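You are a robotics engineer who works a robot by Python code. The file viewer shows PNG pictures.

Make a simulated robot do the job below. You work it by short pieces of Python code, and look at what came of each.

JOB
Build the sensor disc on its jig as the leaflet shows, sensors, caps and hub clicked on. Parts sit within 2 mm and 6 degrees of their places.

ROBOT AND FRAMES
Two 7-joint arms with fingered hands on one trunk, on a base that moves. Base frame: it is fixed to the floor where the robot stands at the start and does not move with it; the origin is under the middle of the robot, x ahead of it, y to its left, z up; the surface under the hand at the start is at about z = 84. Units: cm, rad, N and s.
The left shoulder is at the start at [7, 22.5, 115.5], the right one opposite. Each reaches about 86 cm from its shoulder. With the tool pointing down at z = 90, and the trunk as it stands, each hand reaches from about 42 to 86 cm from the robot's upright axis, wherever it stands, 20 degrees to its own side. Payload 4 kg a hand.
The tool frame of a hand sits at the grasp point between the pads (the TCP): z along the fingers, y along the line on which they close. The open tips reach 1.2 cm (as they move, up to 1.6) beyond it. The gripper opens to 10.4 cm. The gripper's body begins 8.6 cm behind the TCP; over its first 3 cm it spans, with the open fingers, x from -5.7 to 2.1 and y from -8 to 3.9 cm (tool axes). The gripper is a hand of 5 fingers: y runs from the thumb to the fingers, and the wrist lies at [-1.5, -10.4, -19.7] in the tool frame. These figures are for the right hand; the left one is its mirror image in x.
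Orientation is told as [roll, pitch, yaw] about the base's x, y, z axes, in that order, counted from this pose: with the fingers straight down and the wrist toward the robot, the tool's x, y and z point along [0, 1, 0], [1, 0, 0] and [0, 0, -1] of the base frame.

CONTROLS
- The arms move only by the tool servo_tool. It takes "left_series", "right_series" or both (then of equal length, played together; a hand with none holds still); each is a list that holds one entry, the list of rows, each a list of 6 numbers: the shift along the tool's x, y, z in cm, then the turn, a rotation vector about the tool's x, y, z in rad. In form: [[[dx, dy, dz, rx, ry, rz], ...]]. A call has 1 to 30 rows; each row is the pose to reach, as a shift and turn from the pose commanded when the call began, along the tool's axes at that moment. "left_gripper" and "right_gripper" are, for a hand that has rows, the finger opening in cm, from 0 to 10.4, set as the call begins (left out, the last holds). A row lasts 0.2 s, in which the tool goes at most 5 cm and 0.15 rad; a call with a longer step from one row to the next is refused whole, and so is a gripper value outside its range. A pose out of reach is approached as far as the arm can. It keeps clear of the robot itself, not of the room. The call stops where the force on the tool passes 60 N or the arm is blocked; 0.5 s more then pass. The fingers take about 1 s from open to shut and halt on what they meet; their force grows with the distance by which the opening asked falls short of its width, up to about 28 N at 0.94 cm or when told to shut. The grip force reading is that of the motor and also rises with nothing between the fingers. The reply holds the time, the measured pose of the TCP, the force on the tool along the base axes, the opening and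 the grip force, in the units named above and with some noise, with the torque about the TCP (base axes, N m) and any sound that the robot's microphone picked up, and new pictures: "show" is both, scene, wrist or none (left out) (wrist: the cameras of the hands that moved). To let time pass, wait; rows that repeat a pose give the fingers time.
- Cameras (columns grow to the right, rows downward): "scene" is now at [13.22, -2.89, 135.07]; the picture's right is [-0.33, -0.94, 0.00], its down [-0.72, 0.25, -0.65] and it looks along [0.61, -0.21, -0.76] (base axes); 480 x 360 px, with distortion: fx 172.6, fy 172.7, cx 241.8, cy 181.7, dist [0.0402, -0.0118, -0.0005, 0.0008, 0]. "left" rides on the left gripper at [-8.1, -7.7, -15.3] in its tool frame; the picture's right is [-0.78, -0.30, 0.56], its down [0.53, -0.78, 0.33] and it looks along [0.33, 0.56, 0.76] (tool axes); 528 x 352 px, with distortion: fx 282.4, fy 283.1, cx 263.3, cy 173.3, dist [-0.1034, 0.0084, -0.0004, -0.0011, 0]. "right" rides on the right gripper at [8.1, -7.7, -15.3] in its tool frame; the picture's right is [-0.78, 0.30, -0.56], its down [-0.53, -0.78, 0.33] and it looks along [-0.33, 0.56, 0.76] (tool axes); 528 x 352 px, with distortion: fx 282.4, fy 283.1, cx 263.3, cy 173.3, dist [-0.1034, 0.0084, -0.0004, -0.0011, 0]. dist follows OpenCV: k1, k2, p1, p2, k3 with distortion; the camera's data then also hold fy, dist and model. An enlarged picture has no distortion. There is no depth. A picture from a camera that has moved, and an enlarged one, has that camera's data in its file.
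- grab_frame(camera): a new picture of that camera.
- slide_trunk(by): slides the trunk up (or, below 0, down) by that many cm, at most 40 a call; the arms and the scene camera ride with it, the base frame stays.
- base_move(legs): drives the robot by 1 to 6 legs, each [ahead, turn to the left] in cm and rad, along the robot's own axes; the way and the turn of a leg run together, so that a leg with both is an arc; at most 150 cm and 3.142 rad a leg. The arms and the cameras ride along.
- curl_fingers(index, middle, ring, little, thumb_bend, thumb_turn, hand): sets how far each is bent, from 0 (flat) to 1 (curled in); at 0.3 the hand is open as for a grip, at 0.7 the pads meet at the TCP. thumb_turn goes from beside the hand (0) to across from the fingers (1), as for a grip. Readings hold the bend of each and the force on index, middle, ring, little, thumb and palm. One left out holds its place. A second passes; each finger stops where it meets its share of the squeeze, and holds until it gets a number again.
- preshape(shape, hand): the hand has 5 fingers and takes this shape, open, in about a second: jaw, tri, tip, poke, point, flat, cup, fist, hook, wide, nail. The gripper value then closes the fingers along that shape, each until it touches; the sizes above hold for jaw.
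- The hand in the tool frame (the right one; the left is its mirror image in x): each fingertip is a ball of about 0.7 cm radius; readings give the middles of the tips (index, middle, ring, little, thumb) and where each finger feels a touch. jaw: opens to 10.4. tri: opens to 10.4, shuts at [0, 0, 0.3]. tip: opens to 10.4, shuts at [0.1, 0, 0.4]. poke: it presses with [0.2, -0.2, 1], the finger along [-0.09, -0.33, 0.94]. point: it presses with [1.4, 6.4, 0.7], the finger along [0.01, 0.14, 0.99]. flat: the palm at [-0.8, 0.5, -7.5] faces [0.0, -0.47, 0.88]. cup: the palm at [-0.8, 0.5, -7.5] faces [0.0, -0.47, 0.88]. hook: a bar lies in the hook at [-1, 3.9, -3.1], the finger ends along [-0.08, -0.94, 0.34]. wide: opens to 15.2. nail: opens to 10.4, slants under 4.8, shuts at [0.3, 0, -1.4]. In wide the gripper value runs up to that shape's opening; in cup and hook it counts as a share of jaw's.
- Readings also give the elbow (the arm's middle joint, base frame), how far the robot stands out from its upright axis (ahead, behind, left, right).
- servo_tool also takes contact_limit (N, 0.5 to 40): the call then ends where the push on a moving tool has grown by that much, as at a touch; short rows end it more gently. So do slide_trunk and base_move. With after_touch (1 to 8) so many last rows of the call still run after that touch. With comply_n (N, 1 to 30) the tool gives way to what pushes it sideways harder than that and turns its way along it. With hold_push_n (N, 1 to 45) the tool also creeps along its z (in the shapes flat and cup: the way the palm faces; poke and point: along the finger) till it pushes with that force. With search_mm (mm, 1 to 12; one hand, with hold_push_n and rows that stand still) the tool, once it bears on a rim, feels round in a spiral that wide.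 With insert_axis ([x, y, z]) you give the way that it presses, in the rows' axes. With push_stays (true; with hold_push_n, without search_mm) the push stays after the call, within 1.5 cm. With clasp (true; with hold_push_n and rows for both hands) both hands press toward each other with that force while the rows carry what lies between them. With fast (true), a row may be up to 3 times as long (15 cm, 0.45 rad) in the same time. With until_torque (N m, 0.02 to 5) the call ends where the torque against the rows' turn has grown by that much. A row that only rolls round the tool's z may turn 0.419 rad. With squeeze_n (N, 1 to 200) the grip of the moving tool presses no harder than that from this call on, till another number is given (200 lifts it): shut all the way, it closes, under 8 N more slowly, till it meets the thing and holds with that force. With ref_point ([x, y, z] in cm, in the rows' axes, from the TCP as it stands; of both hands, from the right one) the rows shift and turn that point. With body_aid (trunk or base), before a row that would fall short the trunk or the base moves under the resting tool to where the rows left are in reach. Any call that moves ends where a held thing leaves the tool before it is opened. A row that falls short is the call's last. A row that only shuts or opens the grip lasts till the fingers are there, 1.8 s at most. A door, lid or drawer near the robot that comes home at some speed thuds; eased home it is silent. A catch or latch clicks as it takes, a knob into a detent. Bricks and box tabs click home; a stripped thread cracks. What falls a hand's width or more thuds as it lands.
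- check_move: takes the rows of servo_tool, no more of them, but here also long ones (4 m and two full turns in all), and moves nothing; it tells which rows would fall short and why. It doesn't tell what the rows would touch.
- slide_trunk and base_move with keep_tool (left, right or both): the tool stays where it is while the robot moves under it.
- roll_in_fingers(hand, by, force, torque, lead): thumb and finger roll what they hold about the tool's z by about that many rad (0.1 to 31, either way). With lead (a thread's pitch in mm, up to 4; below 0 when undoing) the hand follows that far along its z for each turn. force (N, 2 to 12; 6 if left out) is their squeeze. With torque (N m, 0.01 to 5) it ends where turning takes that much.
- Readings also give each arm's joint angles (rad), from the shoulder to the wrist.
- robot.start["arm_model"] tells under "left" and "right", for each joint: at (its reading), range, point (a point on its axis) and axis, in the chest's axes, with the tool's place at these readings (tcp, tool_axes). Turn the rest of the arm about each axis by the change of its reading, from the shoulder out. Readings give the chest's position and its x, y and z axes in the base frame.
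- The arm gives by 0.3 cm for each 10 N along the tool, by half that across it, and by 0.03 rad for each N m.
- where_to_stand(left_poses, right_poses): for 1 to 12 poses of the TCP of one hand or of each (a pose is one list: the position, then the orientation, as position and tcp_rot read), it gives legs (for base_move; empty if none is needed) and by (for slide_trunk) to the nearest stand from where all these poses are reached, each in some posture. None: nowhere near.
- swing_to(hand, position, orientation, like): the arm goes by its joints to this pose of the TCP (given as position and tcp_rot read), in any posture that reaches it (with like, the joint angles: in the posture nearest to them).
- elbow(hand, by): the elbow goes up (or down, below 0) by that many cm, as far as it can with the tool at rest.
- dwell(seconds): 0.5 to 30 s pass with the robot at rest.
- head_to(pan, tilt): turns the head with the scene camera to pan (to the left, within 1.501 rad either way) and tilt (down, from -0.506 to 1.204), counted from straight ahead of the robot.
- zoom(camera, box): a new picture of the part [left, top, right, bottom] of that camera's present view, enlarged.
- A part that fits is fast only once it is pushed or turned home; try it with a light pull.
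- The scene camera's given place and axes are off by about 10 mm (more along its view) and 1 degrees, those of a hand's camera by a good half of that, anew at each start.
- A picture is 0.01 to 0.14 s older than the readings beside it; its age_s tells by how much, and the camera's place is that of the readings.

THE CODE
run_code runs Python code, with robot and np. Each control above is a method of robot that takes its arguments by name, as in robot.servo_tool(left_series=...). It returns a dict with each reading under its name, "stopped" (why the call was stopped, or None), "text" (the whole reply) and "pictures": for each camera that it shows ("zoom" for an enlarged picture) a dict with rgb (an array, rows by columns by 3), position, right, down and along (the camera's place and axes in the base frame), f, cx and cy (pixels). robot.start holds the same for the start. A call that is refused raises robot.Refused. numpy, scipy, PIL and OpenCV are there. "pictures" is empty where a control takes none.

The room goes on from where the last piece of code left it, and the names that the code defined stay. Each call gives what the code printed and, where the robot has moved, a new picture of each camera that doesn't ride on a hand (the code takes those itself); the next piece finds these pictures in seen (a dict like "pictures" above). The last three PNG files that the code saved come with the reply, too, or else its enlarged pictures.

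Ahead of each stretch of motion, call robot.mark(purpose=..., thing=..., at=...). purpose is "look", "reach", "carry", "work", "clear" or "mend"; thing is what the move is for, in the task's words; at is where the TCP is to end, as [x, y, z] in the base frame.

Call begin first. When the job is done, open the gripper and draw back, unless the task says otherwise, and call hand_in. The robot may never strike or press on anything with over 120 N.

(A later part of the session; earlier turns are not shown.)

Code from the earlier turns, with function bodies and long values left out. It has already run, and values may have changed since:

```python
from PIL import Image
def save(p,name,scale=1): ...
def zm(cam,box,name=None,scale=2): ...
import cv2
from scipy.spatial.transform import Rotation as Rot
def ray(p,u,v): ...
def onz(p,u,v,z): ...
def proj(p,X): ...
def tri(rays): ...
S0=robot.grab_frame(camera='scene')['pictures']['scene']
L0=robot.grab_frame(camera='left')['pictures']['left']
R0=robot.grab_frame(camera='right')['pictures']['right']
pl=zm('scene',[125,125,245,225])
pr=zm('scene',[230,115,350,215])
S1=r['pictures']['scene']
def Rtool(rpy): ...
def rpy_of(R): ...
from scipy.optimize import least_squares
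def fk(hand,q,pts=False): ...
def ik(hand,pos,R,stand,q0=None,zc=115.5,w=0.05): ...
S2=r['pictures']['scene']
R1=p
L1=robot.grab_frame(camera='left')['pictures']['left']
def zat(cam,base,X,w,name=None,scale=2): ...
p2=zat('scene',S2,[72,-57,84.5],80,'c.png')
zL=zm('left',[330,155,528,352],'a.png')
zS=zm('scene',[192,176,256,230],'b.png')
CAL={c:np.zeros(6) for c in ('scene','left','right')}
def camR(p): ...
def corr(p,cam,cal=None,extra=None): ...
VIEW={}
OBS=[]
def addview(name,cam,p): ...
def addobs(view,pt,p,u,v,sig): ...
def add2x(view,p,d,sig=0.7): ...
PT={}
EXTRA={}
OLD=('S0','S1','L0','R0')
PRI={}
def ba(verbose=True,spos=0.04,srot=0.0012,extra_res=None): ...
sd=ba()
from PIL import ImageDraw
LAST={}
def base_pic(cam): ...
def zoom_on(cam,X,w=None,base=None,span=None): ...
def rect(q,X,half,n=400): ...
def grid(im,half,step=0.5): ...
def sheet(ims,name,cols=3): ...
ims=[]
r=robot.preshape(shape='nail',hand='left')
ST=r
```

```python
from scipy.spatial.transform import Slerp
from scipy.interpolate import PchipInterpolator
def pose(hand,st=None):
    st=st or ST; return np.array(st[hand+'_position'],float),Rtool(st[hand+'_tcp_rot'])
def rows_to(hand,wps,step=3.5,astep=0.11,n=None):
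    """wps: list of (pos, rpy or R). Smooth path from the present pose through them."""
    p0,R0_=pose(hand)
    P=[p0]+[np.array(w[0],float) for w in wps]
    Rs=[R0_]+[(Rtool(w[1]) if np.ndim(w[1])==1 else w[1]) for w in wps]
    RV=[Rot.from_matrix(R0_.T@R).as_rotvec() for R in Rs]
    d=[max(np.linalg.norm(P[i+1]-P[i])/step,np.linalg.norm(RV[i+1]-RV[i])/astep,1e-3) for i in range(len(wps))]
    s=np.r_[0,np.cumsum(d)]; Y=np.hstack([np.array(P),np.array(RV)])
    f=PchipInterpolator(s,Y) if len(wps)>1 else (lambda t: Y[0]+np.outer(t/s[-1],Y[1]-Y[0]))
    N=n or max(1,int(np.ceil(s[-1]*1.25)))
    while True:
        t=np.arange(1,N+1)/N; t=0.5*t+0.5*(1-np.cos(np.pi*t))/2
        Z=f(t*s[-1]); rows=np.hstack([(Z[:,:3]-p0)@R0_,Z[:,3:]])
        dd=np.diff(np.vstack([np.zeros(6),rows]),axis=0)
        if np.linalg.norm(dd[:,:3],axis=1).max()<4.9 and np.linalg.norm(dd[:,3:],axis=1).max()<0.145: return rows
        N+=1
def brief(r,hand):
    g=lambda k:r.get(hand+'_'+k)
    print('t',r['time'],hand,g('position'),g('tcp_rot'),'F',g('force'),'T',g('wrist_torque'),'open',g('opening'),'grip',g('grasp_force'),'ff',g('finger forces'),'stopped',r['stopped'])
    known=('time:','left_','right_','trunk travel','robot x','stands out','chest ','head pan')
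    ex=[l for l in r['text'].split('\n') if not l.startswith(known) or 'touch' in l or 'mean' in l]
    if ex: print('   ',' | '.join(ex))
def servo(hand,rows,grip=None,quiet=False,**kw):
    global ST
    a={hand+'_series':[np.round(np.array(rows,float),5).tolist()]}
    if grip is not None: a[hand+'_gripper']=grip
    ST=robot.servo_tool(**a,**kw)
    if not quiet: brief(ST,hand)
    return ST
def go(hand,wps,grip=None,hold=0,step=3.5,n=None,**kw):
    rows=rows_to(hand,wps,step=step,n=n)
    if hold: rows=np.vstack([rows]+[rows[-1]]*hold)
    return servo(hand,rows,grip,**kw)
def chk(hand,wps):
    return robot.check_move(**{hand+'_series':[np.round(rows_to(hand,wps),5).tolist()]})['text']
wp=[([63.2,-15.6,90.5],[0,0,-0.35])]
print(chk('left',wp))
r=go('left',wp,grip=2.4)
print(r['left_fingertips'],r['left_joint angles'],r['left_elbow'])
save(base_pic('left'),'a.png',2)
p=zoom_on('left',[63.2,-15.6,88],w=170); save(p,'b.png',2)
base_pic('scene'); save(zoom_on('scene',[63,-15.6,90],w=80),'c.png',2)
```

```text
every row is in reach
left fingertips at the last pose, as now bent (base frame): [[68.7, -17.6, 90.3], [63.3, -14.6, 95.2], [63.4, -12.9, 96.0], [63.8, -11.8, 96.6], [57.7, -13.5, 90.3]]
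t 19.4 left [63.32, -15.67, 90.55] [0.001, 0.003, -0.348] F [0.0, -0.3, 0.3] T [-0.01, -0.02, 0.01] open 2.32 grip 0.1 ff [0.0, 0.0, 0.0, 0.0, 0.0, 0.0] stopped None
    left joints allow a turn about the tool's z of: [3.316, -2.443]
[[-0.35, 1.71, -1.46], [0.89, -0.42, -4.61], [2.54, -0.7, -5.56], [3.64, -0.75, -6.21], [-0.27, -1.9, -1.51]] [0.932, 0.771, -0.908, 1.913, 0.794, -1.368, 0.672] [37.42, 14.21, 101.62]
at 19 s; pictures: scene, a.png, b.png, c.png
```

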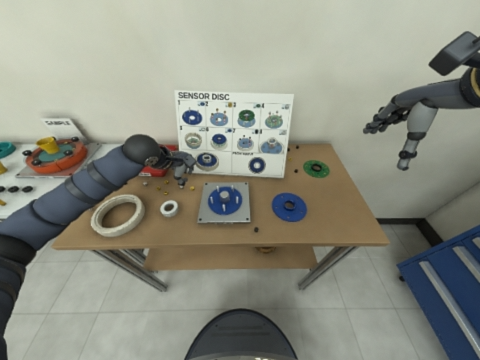

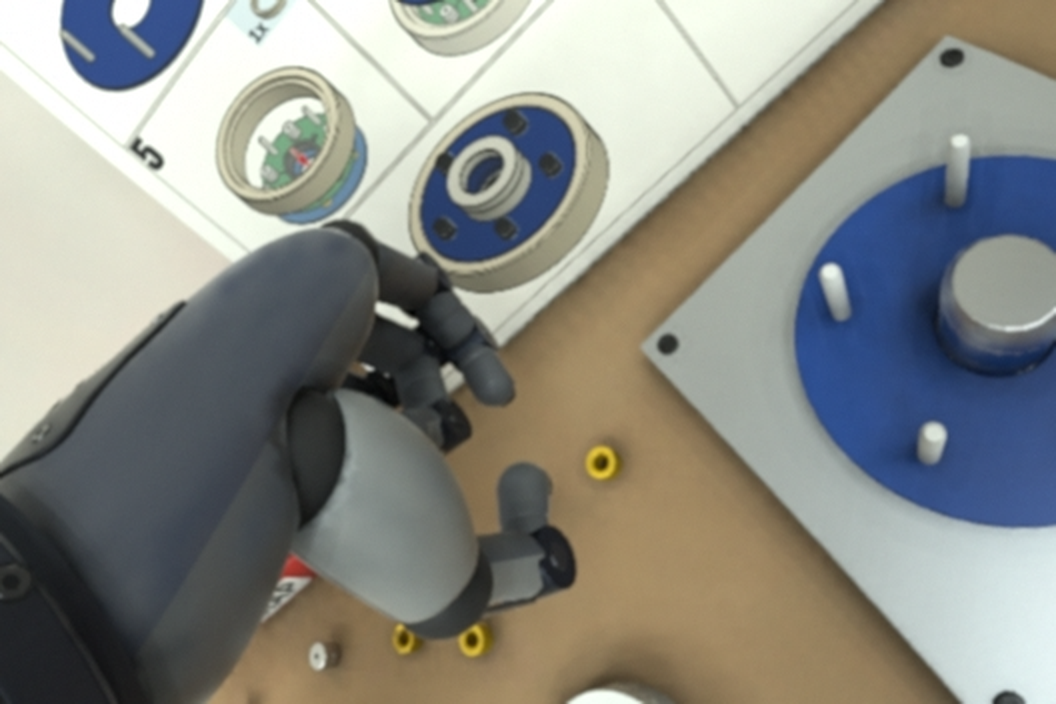

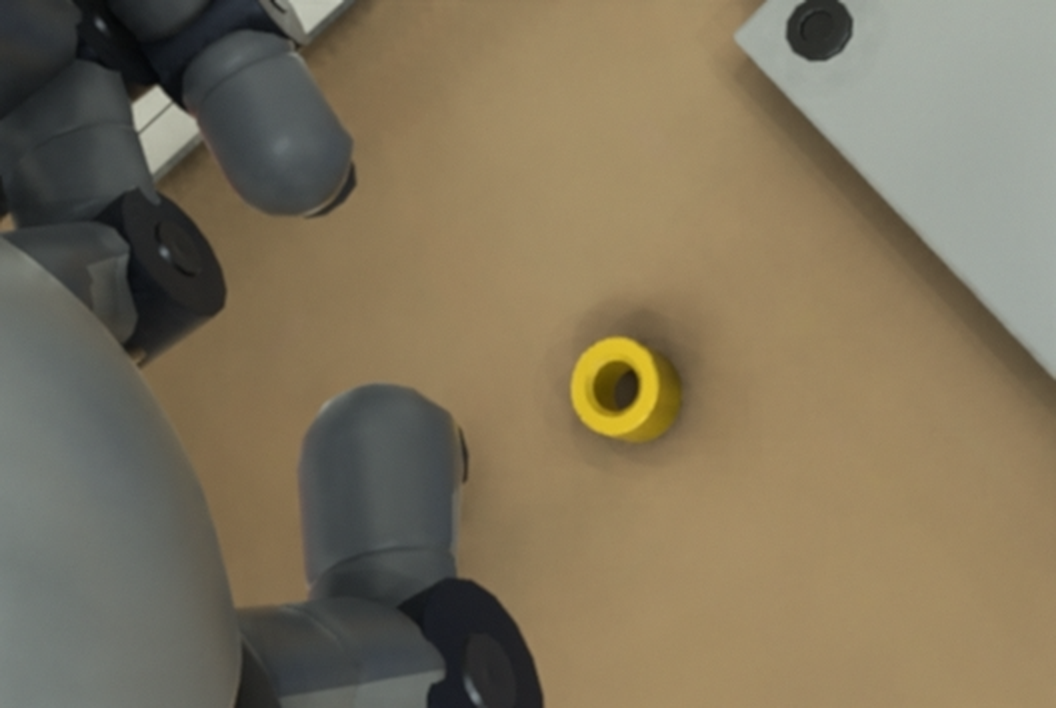

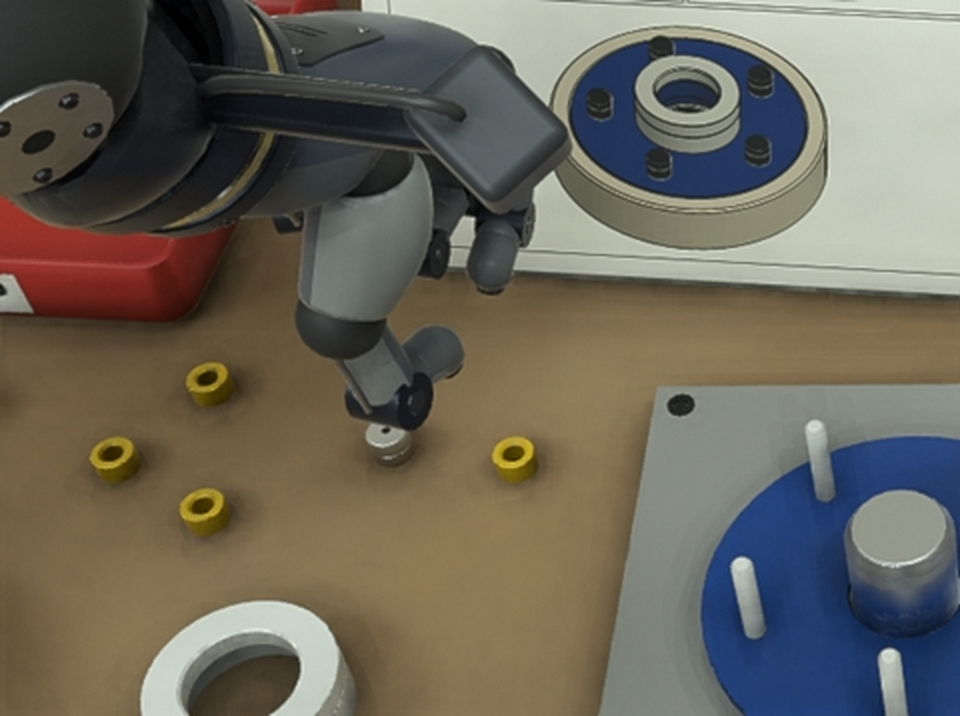

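```python
from scipy.ndimage import map_coordinates, gaussian_filter1d
def edges(q,uv,nrm,L,sig=1.2,chan=None,sign=0):
    """strongest edge along normals; returns offsets (px) and strengths"""
    s=np.arange(-L-3,L+3.01,0.5); P=uv[:,None,:]+nrm[:,None,:]*s[None,:,None]
    tg=np.stack([-nrm[:,1],nrm[:,0]],1); im=q['rgb'].astype(np.float32)
    if chan is not None: im=(im@np.array(chan,np.float32))[...,None]
    V=0
    for k in (-1,0,1):
        Q=(P+k*tg[:,None,:]).astype(np.float32)
        V=V+cv2.remap(im,Q[...,0],Q[...,1],cv2.INTER_LINEAR,borderMode=cv2.BORDER_REPLICATE).reshape(len(uv),len(s),-1)/3
    G=gaussian_filter1d(V,sig*2,axis=1,order=1)*2
    M=np.linalg.norm(G,axis=2) if not sign else np.maximum(sign*G[...,0],0)
    M[:,:5]=0; M[:,-5:]=0
    i=np.clip(M.argmax(1),1,len(s)-2); a=np.arange(len(uv)); m0,m1,m2=M[a,i-1],M[a,i],M[a,i+1]
    off=s[i]+0.5*0.5*(m0-m2)/np.minimum(m0-2*m1+m2,-1e-6)
    H,W=im.shape[:2]; ok=(uv[:,0]>2)&(uv[:,0]<W-3)&(uv[:,1]>2)&(uv[:,1]<H-3)&(m0>0)&(m2>0)
    return off,m1*ok
def circ(c,r,a0=0,a1=2*np.pi,n=60):
    a=np.linspace(a0,a1,n,endpoint=False)+(a1-a0)/n/2; N=np.stack([np.cos(a),np.sin(a),0*a],1)
    return np.array(c)+r*N,np.stack([-N[:,1],N[:,0],0*a],1)
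def cyl(q,c,r,z0,z1,parts='sfn',n=24,rt=None):
    """outline of an upright cylinder seen from q: s sides, f far top arc, t near top arc, n near bottom arc"""
    d=np.array(c[:2])-q['position'][:2]; D=np.linalg.norm(d); az=np.arctan2(d[1],d[0]); b=np.pi/2+np.arcsin(min(r/D,.99)); out=[]
    if 'f' in parts: out.append(circ([c[0],c[1],z1],rt or r,az-b,az+b,n))
    if 't' in parts: out.append(circ([c[0],c[1],z1],rt or r,az+b,az+2*np.pi-b,n))
    if 'n' in parts: out.append(circ([c[0],c[1],z0],r,az+b,az+2*np.pi-b,n))
    if 's' in parts:
        zz=z0+(z1-z0)*(np.arange(n//2)+.5)/(n//2)
        for sg in (1,-1):
            a=az+sg*b; out.append((np.stack([0*zz+c[0]+r*np.cos(a),0*zz+c[1]+r*np.sin(a),zz],1),np.tile([0,0,-sg*1.],(len(zz),1))))
    return np.vstack([o[0] for o in out]),np.vstack([o[1] for o in out])
def join(L): return np.vstack([o[0] for o in L]),np.vstack([o[1] for o in L])
def efit(qs,model,x0,search=(0.3,0.15,0.06),chan=None,sign=0,minstr=1.5,prior=None,draw=False,mask=None):
    """model(x,q)->(points,tangents). search in cm. Returns x, rms (cm), inlier share, pictures"""
    if isinstance(qs,dict): qs=[qs]
    x=np.array(x0,float); xi=x.copy()
    for sr in search:
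        data=[]
        for q in qs:
            P,T=model(x,q); uv=proj(q,P); t=proj(q,P+0.01*T)-uv; t/=np.linalg.norm(t,axis=1)[:,None]+1e-12; nr=np.stack([-t[:,1],t[:,0]],1)
            sc=q['f']/np.mean((P-q['position'])@q['along'])
            off,st=edges(q,uv,nr,max(2,sr*sc),chan=chan,sign=sign); ok=st>minstr
            if mask is not None: ok&=mask(q,uv)
            data.append((q,uv+nr*off[:,None],nr,ok,sc))
        def f(x):
            o=[((proj(q,model(x,q)[0])-e)*nr).sum(1)[ok]/sc for q,e,nr,ok,sc in data]
            if prior is not None: o.append((x-xi)/np.array(prior)*0.02)
            return np.concatenate(o)
        s=least_squares(f,x,loss='cauchy',f_scale=max(sr/6,0.012),diff_step=None,x_scale=0.1); x=s.x
    res=s.fun[:sum(d[3].sum() for d in data)]; inl=np.abs(res)<0.03; ims=[]
    if draw:
        for q,e,nr,ok,sc in data:
            im=cv2.resize(q['rgb'],None,fx=2,fy=2,interpolation=cv2.INTER_CUBIC); uv=proj(q,model(x,q)[0])
            for a in uv: cv2.circle(im,(int(a[0]*2+1),int(a[1]*2+1)),1,(255,0,0),-1)
            for a in e[ok]: im[np.clip(int(a[1]*2+1),0,im.shape[0]-1),np.clip(int(a[0]*2+1),0,im.shape[1]-1)]=(0,255,0)
            lo=np.maximum(uv.min(0)*2-30,0).astype(int); hi=(uv.max(0)*2+30).astype(int); im=im[lo[1]:hi[1],lo[0]:hi[0]]
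            if im.size==0: im=np.zeros((10,10,3),np.uint8)
            k=(draw if draw>1 else 300)/max(im.shape[:2]); ims.append(cv2.resize(im,None,fx=k,fy=k,interpolation=cv2.INTER_AREA if k<1 else cv2.INTER_CUBIC))
    return x,float(np.sqrt(np.mean(res[inl]**2))) if inl.any() else 9,inl.sum()/sum(len(d[3]) for d in data),ims
def blobinit(q,X,r,score,half=1.6):
    im=rect(q,X,half,160).astype(np.float32); S=score(im); k=r*80/half
    yy,xx=np.mgrid[-int(k*1.5):int(k*1.5)+1,-int(k*1.5):int(k*1.5)+1]; d=np.hypot(xx,yy)
    K=(d<k)/(d<k).sum()-((d>=k)&(d<1.45*k))/((d>=k)&(d<1.45*k)).sum()
    C=cv2.filter2D(S,-1,K.astype(np.float32),borderType=cv2.BORDER_REPLICATE); i,j=np.unravel_index(C.argmax(),C.shape)
    return np.array([X[0]-(i-79.5)*half/80,X[1]-(j-79.5)*half/80,X[2]])
DARK=lambda im:-im.mean(2); BRIGHT=lambda im:im.mean(2); YEL=lambda im:im[...,0]+im[...,1]-1.2*im[...,2]
KIND={'screw':(0.42,DARK),'y':(0.64,YEL),'s':(0.14,DARK),'post':(1.33,BRIGHT),'c':(0.6,DARK)}
def kind(k): return 'screw' if k in 'ABCD' else 'post' if k=='post' else k[0]
ZP={}
def measure(view,cam,keys,half=1.0,sig=0.012,add=True):
    ims=[]
    if view not in VIEW: addview(view,cam,LAST[cam])
    for k in keys:
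        r,sc=KIND[kind(k)]; X=PT[k]
        p=ZP.get((view,k)) or zoom_on(cam,X); ZP[(view,k)]=p; q=corr(p,cam)
        if kind(k)=='s': X=blobinit(q,X,0.62,lambda im:im[...,2],half+.6); X=blobinit(q,X,r,sc,0.35)
        else: X=blobinit(q,X,r,sc,half+r)
        if kind(k)=='c':
            x,rms,inl,im=efit(q,lambda x,q:cyl(q,x[:2],x[2],X[2]-x[3],X[2]),[X[0],X[1],r,0.9],search=(.35,.2,.1,.05),draw=200,chan=(1,.5,0),prior=[9,9,1,1])
        else:
            x,rms,inl,im=efit(q,lambda x,q:circ([x[0],x[1],X[2]],x[2]),[X[0],X[1],r],search=(min(.15,r*.6),.07,.04),draw=200)
        u,v=proj(q,[x[0],x[1],X[2]])[0]; dist=np.linalg.norm(X-q['position'])
        if add and inl>0.5: addobs(view,k,p,u,v,np.hypot(sig/dist,0.15/p['f']*2))
        print(view,k,x,'d',(x[:2]-PT[k][:2]),'rms %.3f inl %.2f'%(rms,inl)); ims+=im
    return ims
ims=measure('L2','left',['A','B','D','y4','post','y3','s4'])
ims+=measure('S3','scene',['A','B','C','D','y4','post','y1','y2','y3','y5','c2','c3','c4','s1','s2','s3','s4'])
ims+=measure('R1','right',['B','y5','c3','c4','c5'])
sheet(ims,'a.png',6)
```

```text
L2 A [ 63.83 -20.85   0.44] d [-0.24  0.07] rms 0.008 inl 1.00
L2 B [ 62.22 -35.77   0.45] d [-0.22  0.18] rms 0.012 inl 1.00
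L2 D [ 48.96 -19.21   0.43] d [-0.1   0.08] rms 0.006 inl 0.58
L2 y4 [ 63.08 -15.56   0.64] d [-0.24  0.05] rms 0.004 inl 1.00
L2 post [ 55.56 -27.52   1.32] d [-0.21  0.04] rms 0.013 inl 0.80
L2 y3 [62.08 -6.29  0.64] d [-0.21 -0.03] rms 0.007 inl 0.73
L2 s4 [67.43  2.04  0.14] d [-0.18 -0.07] rms 0.001 inl 1.00
S3 A [ 63.99 -20.95   0.44] d [-0.08 -0.03] rms 0.012 inl 1.00
S3 B [ 62.37 -35.96   0.44] d [-0.07 -0.01] rms 0.010 inl 1.00
S3 C [ 47.34 -34.26   0.44] d [-0.07  0.02] rms 0.009 inl 1.00
S3 D [ 49.   -19.26   0.44] d [-0.06  0.02] rms 0.012 inl 1.00
S3 y4 [ 63.25 -15.6    0.65] d [-0.06  0.01] rms 0.009 inl 0.80
S3 post [ 55.73 -27.61   1.37] d [-0.05 -0.04] rms 0.014 inl 0.77
S3 y1 [67.6  -5.59  0.65] d [-0.01 -0.04] rms 0.011 inl 0.63
S3 y2 [64.78 -3.09  0.64] d [0.03 0.01] rms 0.010 inl 0.67
S3 y3 [62.27 -6.26  0.65] d [-0.02 -0.  ] rms 0.009 inl 0.90
S3 y5 [ 75.21 -57.65   0.64] d [-0.16 -0.04] rms 0.006 inl 0.43
S3 c2 [ 43.83 -36.57   0.64  -0.05] d [-0.12  0.01] rms 0.006 inl 0.90
S3 c3 [ 66.6  -57.05   0.6    0.86] d [-1.09  0.59] rms 0.014 inl 0.14
S3 c4 [ 81.94 -62.88   0.62  -2.6 ] d [-1.09  0.49] rms 0.011 inl 0.32
S3 s1 [73.37 17.52  0.14] d [-1.15  1.37] rms 9.000 inl 0.00
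S3 s2 [63.02 17.35  0.14] d [-0.02  0.59] rms 9.000 inl 0.00
S3 s3 [58.27 17.27  0.47] d [0.06 0.02] rms 0.012 inl 0.40
S3 s4 [67.68  2.11  0.15] d [0.07 0.01] rms 0.011 inl 1.00
R1 B [ 62.45 -36.09   0.45] d [ 0.01 -0.15] rms 0.011 inl 1.00
R1 y5 [ 75.36 -57.68   0.65] d [-0.02 -0.07] rms 0.006 inl 1.00
R1 c3 [ 67.78 -57.73   0.64   0.99] d [ 0.09 -0.09] rms 0.004 inl 1.00
R1 c4 [ 82.05 -63.29   0.61  -3.54] d [-0.97  0.08] rms 0.012 inl 0.28
R1 c5 [ 80.81 -58.67   0.61  -0.23] d [-1.04  0.06] rms 0.010 inl 0.79
at 19 s; pictures: a.png
```

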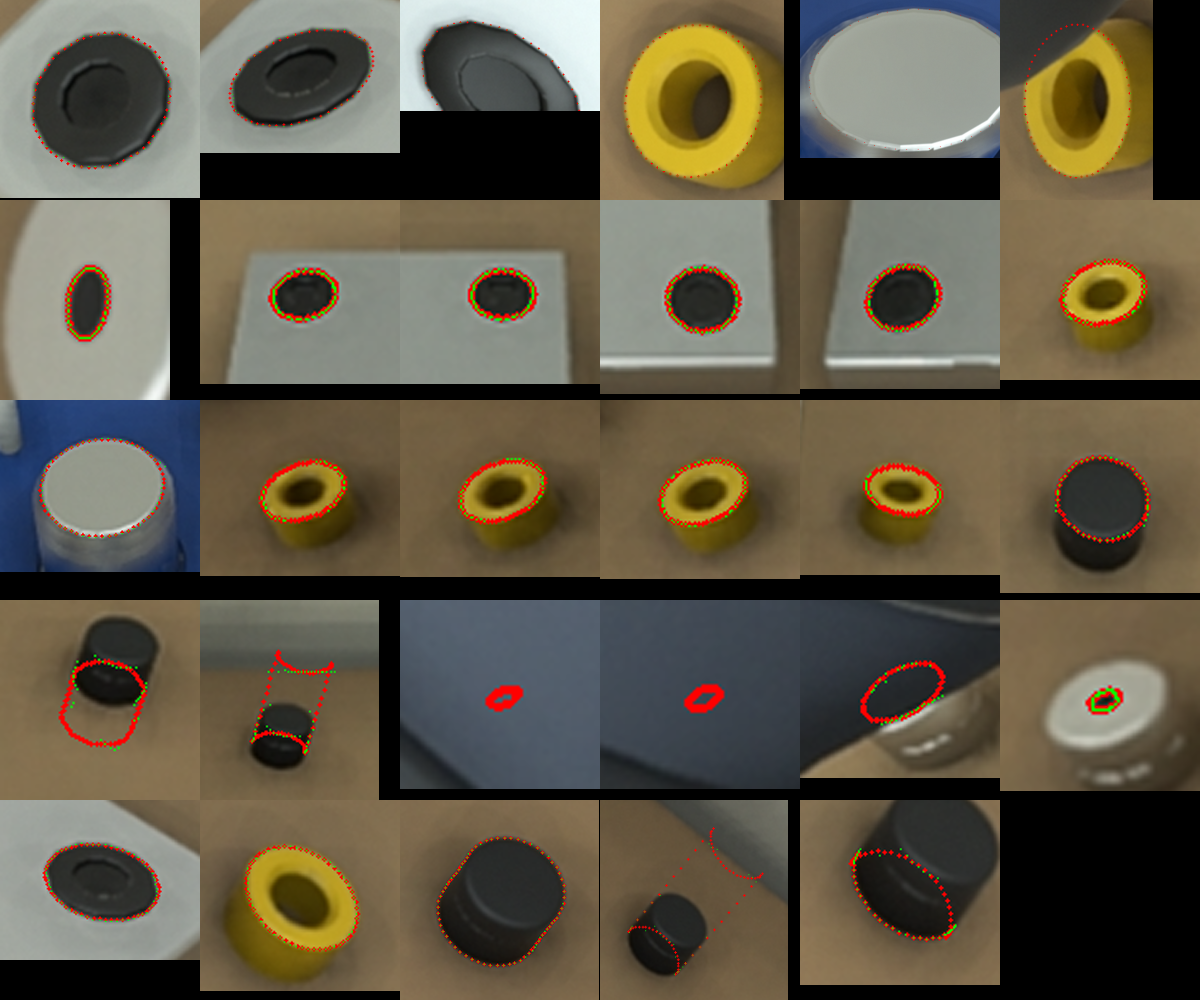

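```python
def measure(view,cam,keys,half=1.0,sig=0.012,add=True,pic=None,quiet=False):
    ims=[]
    if view not in VIEW: addview(view,cam,LAST[cam])
    for k in keys:
        r,sc=KIND[kind(k)]; X=PT[k]
        p=pic or ZP.get((view,k)) or zoom_on(cam,X); ZP[(view,k)]=p; q=corr(p,cam)
        if kind(k)=='s': X=blobinit(q,X,0.62,lambda im:im[...,2],half+.6); X=blobinit(q,X,r,sc,0.35)
        elif kind(k)!='c': X=blobinit(q,X,r,sc,half+r)
        if kind(k)=='c':
            x,rms,inl,im=efit(q,lambda x,q:cyl(q,x[:2],x[2],X[2]-1.0,X[2]),[X[0],X[1],.64],search=(.45,.3,.2,.1,.05),draw=200,chan=(1,.5,0),prior=[9,9,.01])
        else:
            x,rms,inl,im=efit(q,lambda x,q:circ([x[0],x[1],X[2]],x[2]),[X[0],X[1],r],search=(min(.15,r*.6),.07,.04),draw=200)
        u,v=proj(q,[x[0],x[1],X[2]])[0]; dist=np.linalg.norm(X-q['position'])
        OBS[:]=[ob for ob in OBS if not(ob[0]==view and ob[1]==k)]
        if add and inl>0.5: addobs(view,k,p,u,v,np.hypot(sig/dist,0.15/p['f']*2))
        if not quiet or inl<0.7: print(view,k,x,'d',(x[:2]-PT[k][:2]),'rms %.3f inl %.2f'%(rms,inl))
        ims+=im
    return ims
ims=measure('S3','scene',['c2','c3','c4'])+measure('R1','right',['c3','c4','c5'])+measure('L1','left',['A','B','C','D','y4','post'],pic=zL)
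def sph(q,c,r,a0,a1,n=40):
    d=np.array(c)-q['position']; D=np.linalg.norm(d); d=d/D
    e1=q['right']-d*(d@q['right']); e1/=np.linalg.norm(e1); e2=np.cross(d,e1)
    a=np.linspace(a0,a1,n)[:,None]; N=np.cos(a)*e1+np.sin(a)*e2
    return c-d*r*r/D+N*r*np.sqrt(1-r*r/D/D),-np.sin(a)*e1+np.cos(a)*e2
P_,R_=pose('left'); tips=np.array(ST['left_fingertips'])
for i,(a0,a1) in [(0,(1.6,2.7)),(4,(-3.0,-0.1))]:
    X=P_+R_@tips[i]; p=zoom_on('left',X); q=corr(p,'left')
    x,rms,inl,im=efit(q,lambda x,q:sph(q,X+x[0]*q['right']+x[1]*q['down'],x[2],a0,a1),[0,0,0.7],search=(.3,.15,.06),draw=400,prior=[9,9,.3]); print(i,x,rms,inl)
    im=p['rgb'].copy()
    for a in proj(q,sph(q,X,0.7,0,6.28)[0]): cv2.circle(im,(int(a[0]),int(a[1])),1,(255,0,0),-1)
    if i==0: i0=im
sheet([i0,im],'b.png',2)
sheet(ims,'a.png',6)
p=ZP[('L2','y4')]; q=corr(p,'left'); z=PT['y4'][2]
print(efit(q,lambda x,q:cyl(q,x[:2],x[2],z-x[3],z,'sftn'),[63.08,-15.56,.64,.8],search=(.1,.06,.04))[:3])
p=zoom_on('left',PT['s4']); q=corr(p,'left'); z=PT['s4'][2]
print(efit(q,lambda x,q:cyl(q,x[:2],x[2],z-x[3],z,'sftn'),[67.43,2.04,.64,1.2],search=(.15,.06,.04))[:3]); save(p,'c.png')
```

```text
S3 c2 [ 43.84 -36.58   0.63] d [-0.1   0.01] rms 0.005 inl 1.00
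S3 c3 [ 67.64 -57.66   0.63] d [-0.05 -0.02] rms 0.005 inl 1.00
S3 c4 [ 83.02 -63.47   0.62] d [-0.  -0.1] rms 0.008 inl 1.00
R1 c3 [ 67.78 -57.73   0.64] d [ 0.09 -0.09] rms 0.004 inl 1.00
R1 c4 [ 83.27 -63.58   0.63] d [ 0.24 -0.21] rms 0.003 inl 1.00
R1 c5 [ 82.03 -58.83   0.63] d [ 0.18 -0.1 ] rms 0.004 inl 1.00
L1 A [ 64.03 -20.89   0.39] d [-0.04  0.02] rms 0.006 inl 1.00
L1 B [ 62.4  -35.87   0.4 ] d [-0.04  0.07] rms 0.004 inl 1.00
L1 C [ 47.4  -34.25   0.42] d [-0.02  0.03] rms 0.005 inl 1.00
L1 D [ 49.04 -19.26   0.41] d [-0.02  0.03] rms 0.004 inl 1.00
L1 y4 [ 63.24 -15.57   0.66] d [-0.08  0.04] rms 0.005 inl 0.47
L1 post [ 55.67 -27.56   1.35] d [-0.1  0. ] rms 0.009 inl 0.92
0 [ 2.06 -3.23  4.34] 0.016611012778961928 0.3
4 [-0.07  0.49  0.75] 0.012980987598467669 0.675
(array([ 63.08, -15.56,   0.64,   0.71]), 0.006793045194453615, np.float64(0.90625))
(array([67.39,  1.97,  0.63,  1.11]), 0.009561101452899477, np.float64(0.875))
at 19 s; pictures: b.png, a.png, c.png
```

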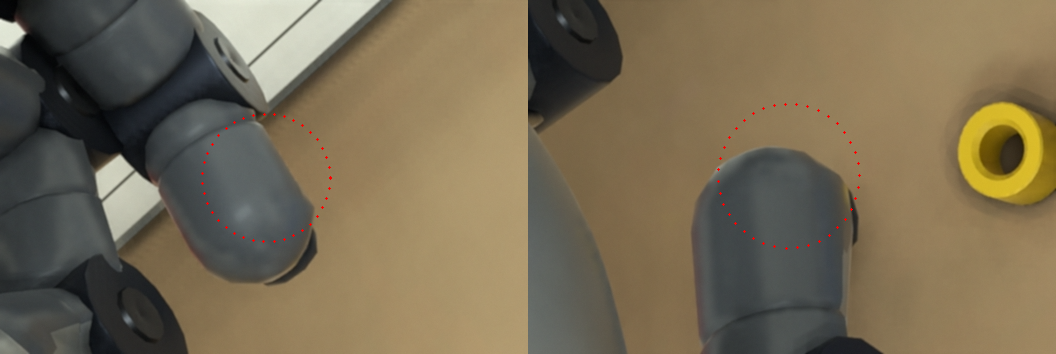

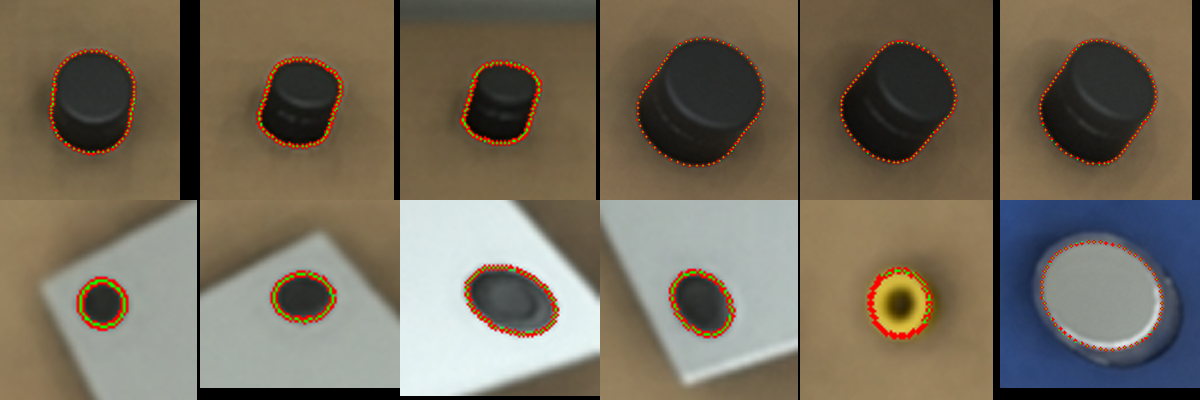

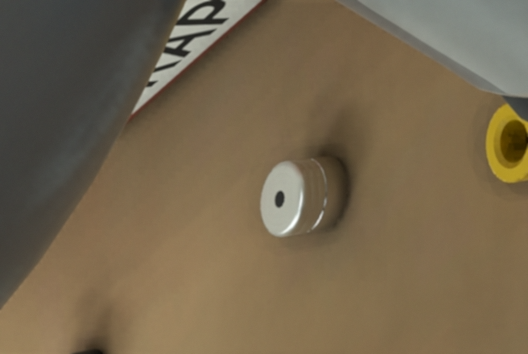

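```python
TIPOBS=[]  # cam, point in nominal camera frame, observed normalised xy, sigma cm
def addtip(cam,p,X,u,v,sig=0.06):
    R=camR(p); c=R.T@(X-np.array(p['position'])); TIPOBS.append((cam,c,np.array([(u-p['cx'])/p['f'],(v-p['cy'])/p['f']]),sig))
for i,du in [(0,(-17,43)),(4,(-19,43))]:
    X=P_+R_@tips[i]; p=zoom_on('left',X); u,v=proj(corr(p,'left'),X)[0]; addtip('left',p,X,u+du[0],v+du[1],0.07)
HT={'y':0.7,'s':1.1,'c':1.0}
ZT=[None]
def xres(X,cal):
    o=[]
    for cam,c,xy,s in TIPOBS:
        cc=Rot.from_rotvec(cal[cam][3:]).as_matrix().T@(c-cal[cam][:3]); o+=list((cc[:2]-xy*cc[2])/s)
    zs=np.array([X[k][2]-HT[k[0]] for k in X if len(k)==2 and k[0] in HT]); o+=list((zs-zs.mean())/0.03)
    if ZT[0] is not None: o.append((zs.mean()-ZT[0])/0.04)
    S=np.array([X[k] for k in 'ABCD']); o+=list((S[:,2]-S[:,2].mean())/0.015)
    o+=list((S[0]+S[2]-S[1]-S[3])[:2]/0.015); a=S[0]-S[2]; b=S[1]-S[3]; o+=[(a[1]-b[0])/0.015,(a[0]+b[1])/0.015]
    o+=list((X['post']-S.mean(0))[:2]/0.03)
    return np.array(o)
sd=ba(extra_res=xres)
for k in PT: print(k,PT[k],sd[k])
print(np.linalg.norm(PT['A']-PT['B']))
```

```text
scene [ 0.59 -0.79  0.3 ] [0.7  0.64 0.44] sd [0.23 0.17 0.29] [0.14 0.19 0.2 ]
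left [-0.06 -0.14  0.17] [-0.7   0.45  0.28] sd [0.06 0.09 0.28] [0.16 0.14 0.21]
right [ 0.64 -0.15  1.07] [-0.22 -0.26  0.13] sd [0.27 0.23 0.27] [0.25 0.23 0.23]
old [-0.12 -0.2   0.  ] rms 0.3443729058676233
worst [('R0', 'post', [1.2, 0.1]), ('R1', 'pcb', [-0.1, -1.2]), ('S0', 'lfR', [-1.0, -0.6]), ('R1', 'lfR', [-0.3, 1.0]), ('S0', 'lfL', [0.8, 0.3])]
A [ 64.29 -21.24  85.81] [0.16 0.11 0.26]
B [ 62.62 -36.33  85.81] [0.18 0.11 0.25]
C [ 47.53 -34.66  85.81] [0.17 0.13 0.26]
D [ 49.2  -19.57  85.81] [0.16 0.12 0.26]
P1 [ 59.9  -25.69  89.28] [0.18 0.12 0.31]
P2 [ 59.2  -30.98  89.42] [0.18 0.12 0.31]
P3 [ 54.04 -32.    89.4 ] [0.17 0.12 0.29]
P4 [ 51.5  -27.46  89.35] [0.16 0.12 0.29]
P5 [ 55.05 -23.56  89.33] [0.16 0.12 0.3 ]
c2 [ 43.96 -36.96  85.46] [0.18 0.14 0.26]
c3 [ 67.81 -58.07  85.47] [0.25 0.15 0.26]
c4 [ 83.33 -63.94  85.47] [0.31 0.2  0.26]
c5 [ 81.96 -59.16  85.47] [0.29 0.18 0.26]
lfL [ 72.92 -10.78  84.85] [0.2  0.14 0.3 ]
lfR [ 64.8  -51.92  84.91] [0.27 0.16 0.33]
pcb [ 68.06 -66.7   86.18] [0.45 0.3  0.49]
post [ 55.89 -27.95  89.15] [0.16 0.11 0.25]
s1 [74.65 15.97 85.57] [0.27 0.2  0.26]
s2 [63.29 16.67 85.57] [0.26 0.19 0.26]
s3 [58.44 17.17 85.57] [0.25 0.19 0.26]
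s4 [67.88  1.88 85.55] [0.19 0.15 0.26]
s5 [ 64.6  -11.9   85.56] [0.17 0.12 0.26]
y1 [67.96 -5.77 85.17] [0.18 0.13 0.26]
y2 [65.05 -3.3  85.17] [0.18 0.14 0.26]
y3 [62.52 -6.47 85.18] [0.17 0.13 0.26]
y4 [ 63.51 -15.88  85.17] [0.17 0.11 0.26]
y5 [ 75.37 -58.03  85.17] [0.26 0.16 0.26]
15.183348407140336
at 19 s; pictures: 104_zoom.png, 105_zoom.png
```

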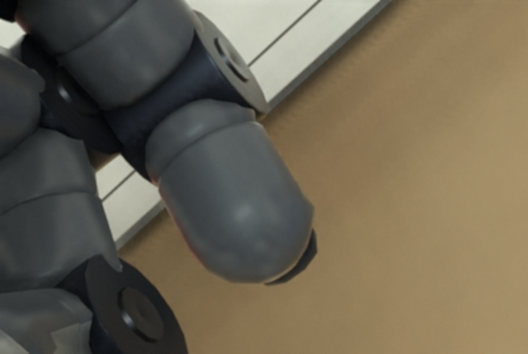

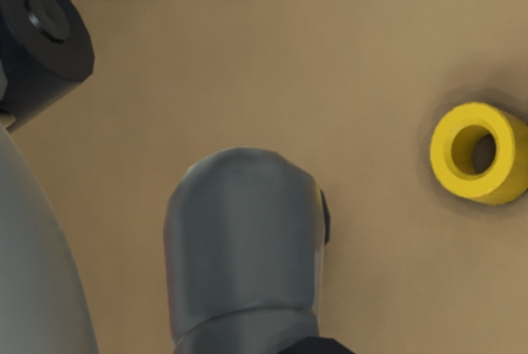

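```python
def pinch_mid(hand,st=None):
    t=np.array((st or ST)[hand+'_fingertips']); return (t[0]+t[4])/2
def tcp_for(hand,X,rpy,off): return np.array(X)-Rtool(rpy)@np.array(off)
rpy=[0,0,-0.35]; off=pinch_mid('left')
tgt=tcp_for('left',[PT['y4'][0],PT['y4'][1],84.47+0.75+0.9],rpy,off); print(tgt)
r=go('left',[(tgt,rpy)],step=1.5,hold=1)
print(r['left_fingertips'])
base_pic('left'); ims=measure('L3','left',['A','B','y4'])
save(zoom_on('left',PT['y4']),'b.png',2); sheet(ims,'a.png',6)
sd=ba(extra_res=xres); print(PT['y4'],sd['y4'])
P_,R_=pose('left'); print('spacer in tool',R_.T@(PT['y4']-P_),pinch_mid('left'))
```

```text
[ 63.7  -15.62  84.64]
t 20.7 left [63.64, -15.44, 84.69] [0.003, -0.005, -0.358] F [0.7, 0.0, 0.8] T [0.0, -0.02, -0.03] open 2.43 grip 0.0 ff [0.0, 0.0, 0.0, 0.0, 0.1, 0.0] stopped None
    left joints allow a turn about the tool's z of: [3.316, -2.443]
[[-0.18, 1.95, -1.41], [0.89, -0.42, -4.61], [2.52, -0.69, -5.53], [3.64, -0.75, -6.21], [-0.17, -2.05, -1.52]]
L3 A [ 64.18 -21.25   0.45] d [-0.11 -0.01] rms 0.009 inl 1.00
L3 B [ 64.03 -34.92   0.42] d [1.41 1.41] rms 9.000 inl 0.00
L3 y4 [ 64.65 -16.9    0.67] d [ 1.14 -1.02] rms 0.014 inl 0.13
scene [ 0.6  -0.77  0.28] [0.68 0.64 0.43] sd [0.23 0.17 0.28] [0.14 0.19 0.2 ]
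left [-0.07 -0.14  0.21] [-0.73  0.49  0.28] sd [0.06 0.09 0.27] [0.16 0.14 0.21]
right [ 0.65 -0.13  1.09] [-0.24 -0.27  0.12] sd [0.27 0.23 0.27] [0.25 0.23 0.23]
old [-0.14 -0.17  0.  ] rms 0.34771083268816705
worst [('R0', 'post', [1.2, 0.0]), ('R1', 'pcb', [-0.1, -1.2]), ('S0', 'lfR', [-1.0, -0.6]), ('R1', 'lfR', [-0.3, 1.0]), ('S0', 'lfL', [0.8, 0.3])]
[ 63.51 -15.86  85.08] [0.16 0.1  0.25]
spacer in tool [-0.44  0.03 -0.39] [-0.17 -0.05 -1.46]
at 21 s; pictures: scene, b.png, a.png
```

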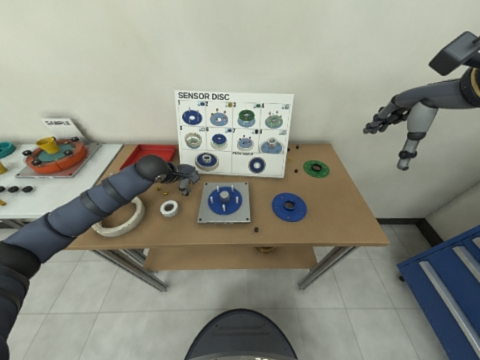

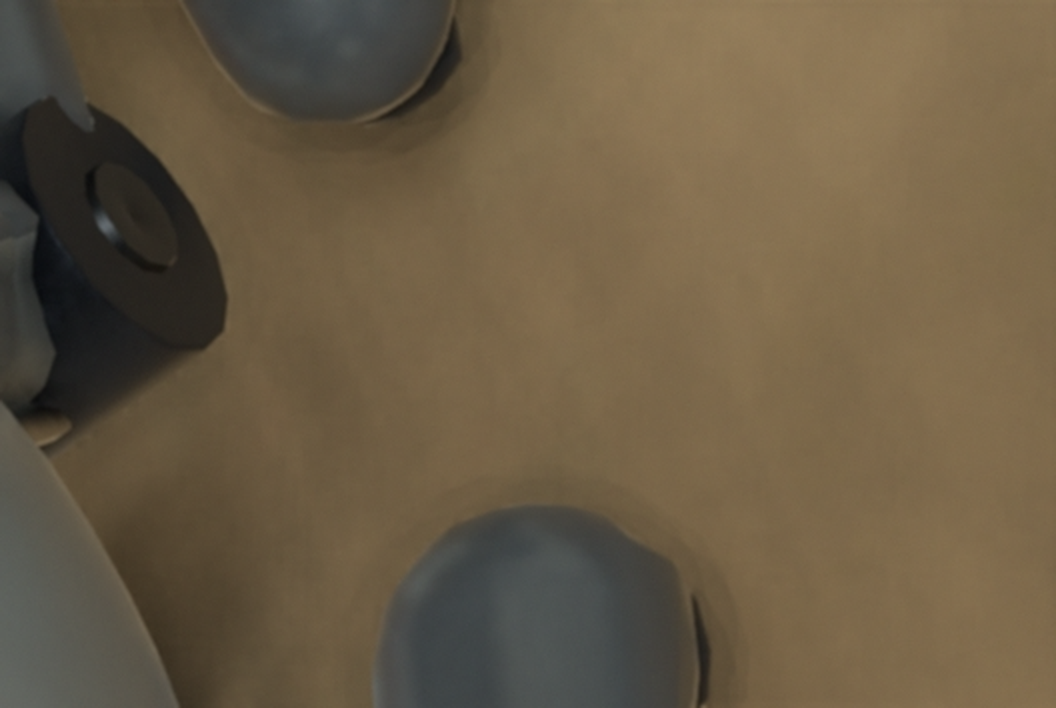

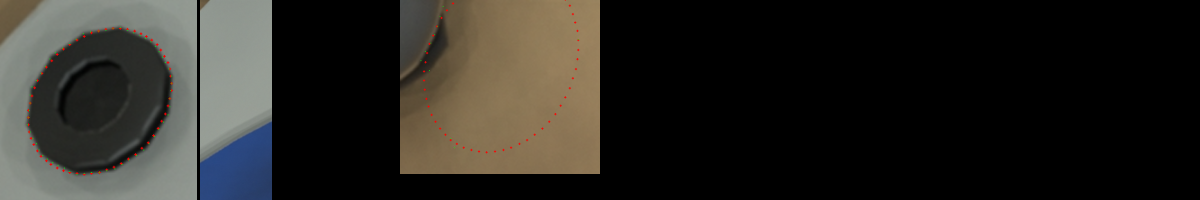

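```python
save(base_pic('left'),'a.png',2)
base_pic('scene'); save(zoom_on('scene',[63,-13,86],w=70),'b.png',2)
save(zoom_on('scene',[63,-25,86],w=260),'c.png',2)
print(ST['text'])
```

```text
time: 20.7
left_position: [63.64, -15.44, 84.69]
left_tcp_rot: [0.003, -0.005, -0.358]
left_force: [0.7, 0.0, 0.8]
left_wrist_torque: [0.0, -0.02, -0.03]
left_opening: 2.43
left_grasp_force: 0.0
left_shape: nail
left_bend: [0.71, 0.93, 0.95, 0.96, 0.5, 1.0]
left_finger forces: [0.0, 0.0, 0.0, 0.0, 0.1, 0.0]
left_fingertips: [[-0.18, 1.95, -1.41], [0.89, -0.42, -4.61], [2.52, -0.69, -5.53], [3.64, -0.75, -6.21], [-0.17, -2.05, -1.52]]
left_joint angles: [0.827, 0.764, -0.944, 1.855, 0.698, -1.234, 0.66]
left_elbow: [35.88, 14.03, 99.5]
right_position: [45.4, -61.46, 113.43]
right_tcp_rot: [0.002, 0.0, -0.11]
right_force: [-0.1, -0.4, -0.3]
right_wrist_torque: [0.01, -0.03, 0.04]
right_opening: 10.35
right_grasp_force: 0.0
right_shape: jaw
right_bend: [0.3, 0.3, 0.3, 0.3, 0.3, 0.97]
right_finger forces: [0.1, 0.0, 0.0, 0.0, 0.1, 0.0]
right_fingertips: [[0.63, 5.82, 0.27], [-0.99, 5.87, 0.37], [-2.75, 5.9, 0.0], [-4.31, 5.59, -1.91], [-0.05, -5.91, 0.07]]
right_joint angles: [0.03, 2.138, 0.339, 2.189, 1.775, -1.033, 0.831]
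right_elbow: [7.88, -77.46, 133.76]
left joints allow a turn about the tool's z of: [3.316, -2.443]
trunk travel left (down, up): [-65.0, 29.0]
robot x, y, heading: [5.42, -27.16, -0.11]
stands out: [63.0, 27.0, 52.1, 58.1]
chest position: [5.19, -27.09, 115.48]
chest axes: [[0.994, -0.109, -0.0002], [0.109, 0.994, 0.0], [0.0002, 0.0, 1.0]]
head pan, tilt: [-0.002, 0.852]
at 21 s; pictures: a.png, b.png, c.png
```

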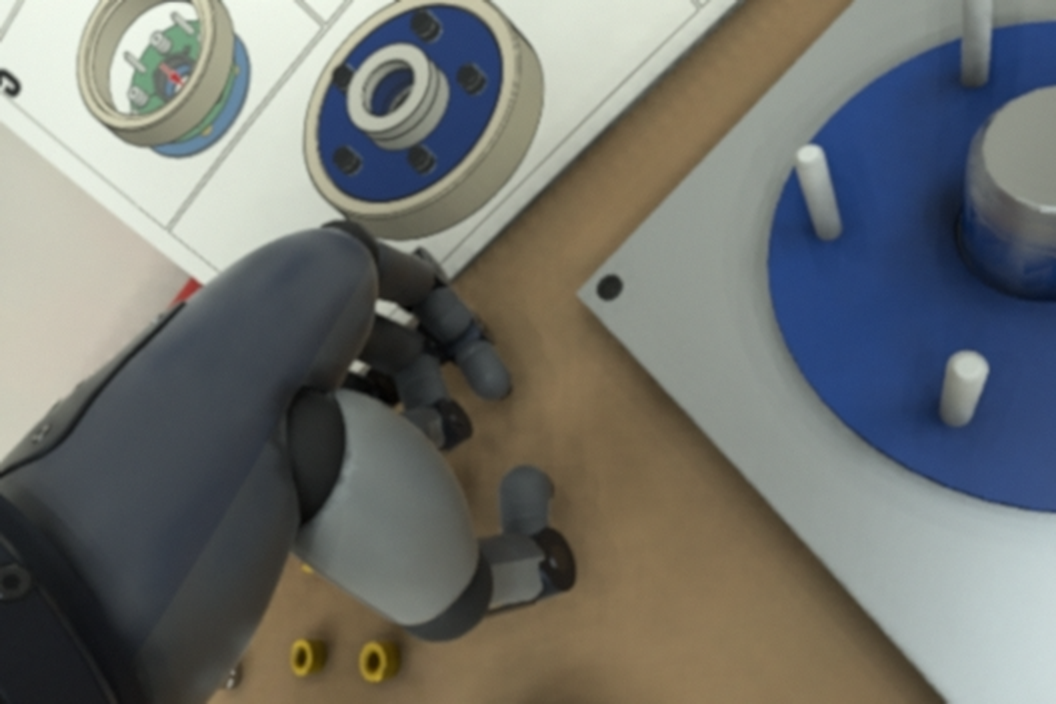

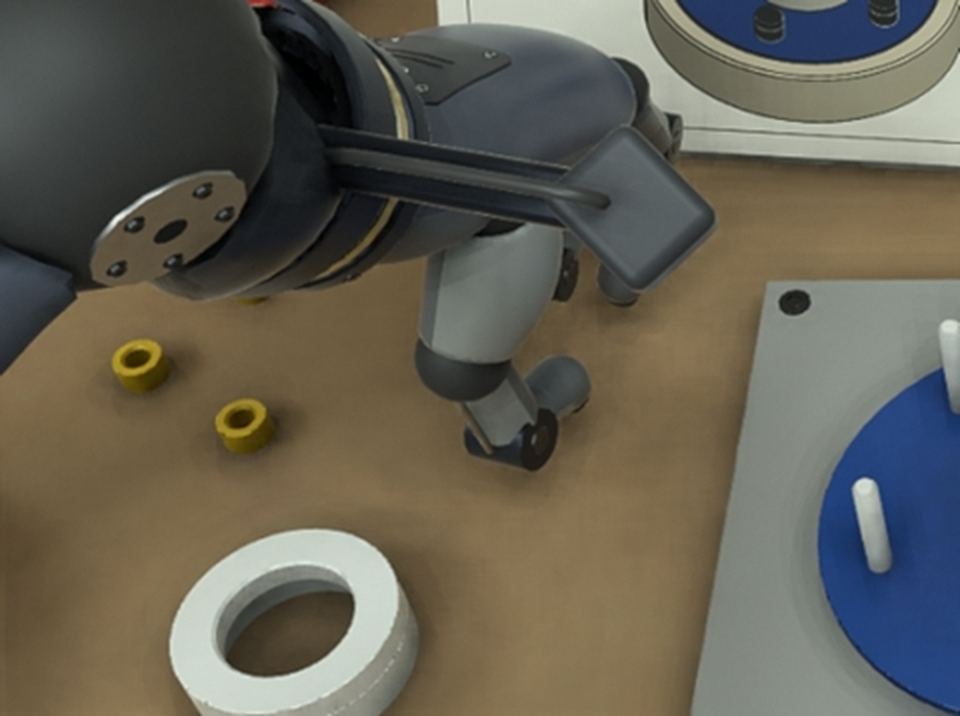

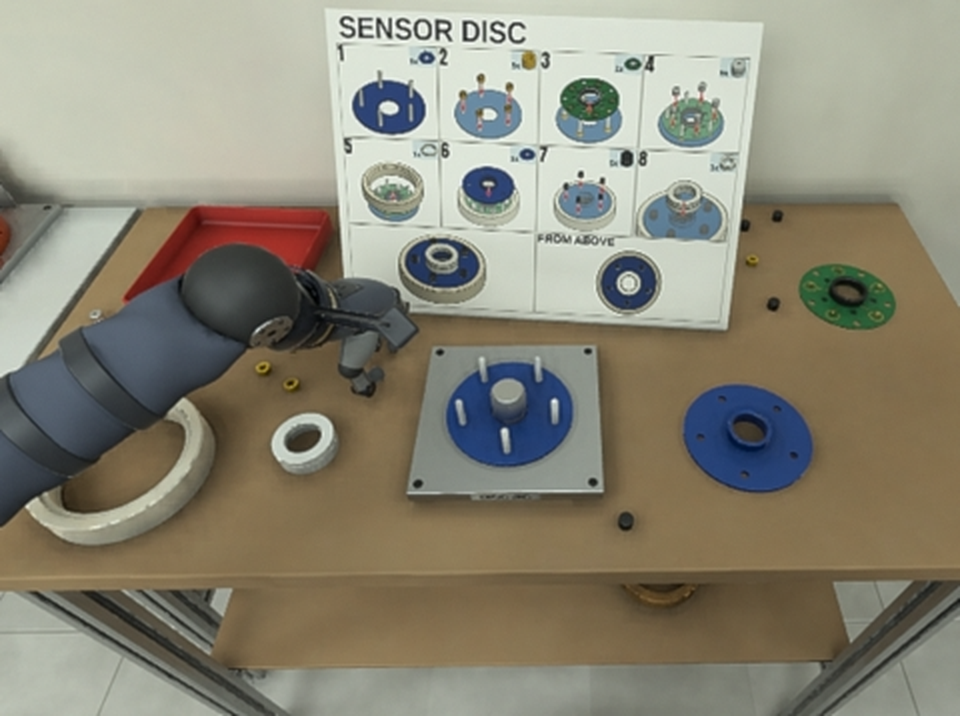

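```python
zm('left',[130,130,310,250],'a.png')
zm('left',[60,230,240,350],'b.png')
zm('scene',[100,230,340,360],'c.png')
```

```text
at 21 s; pictures: a.png, b.png, c.png
```

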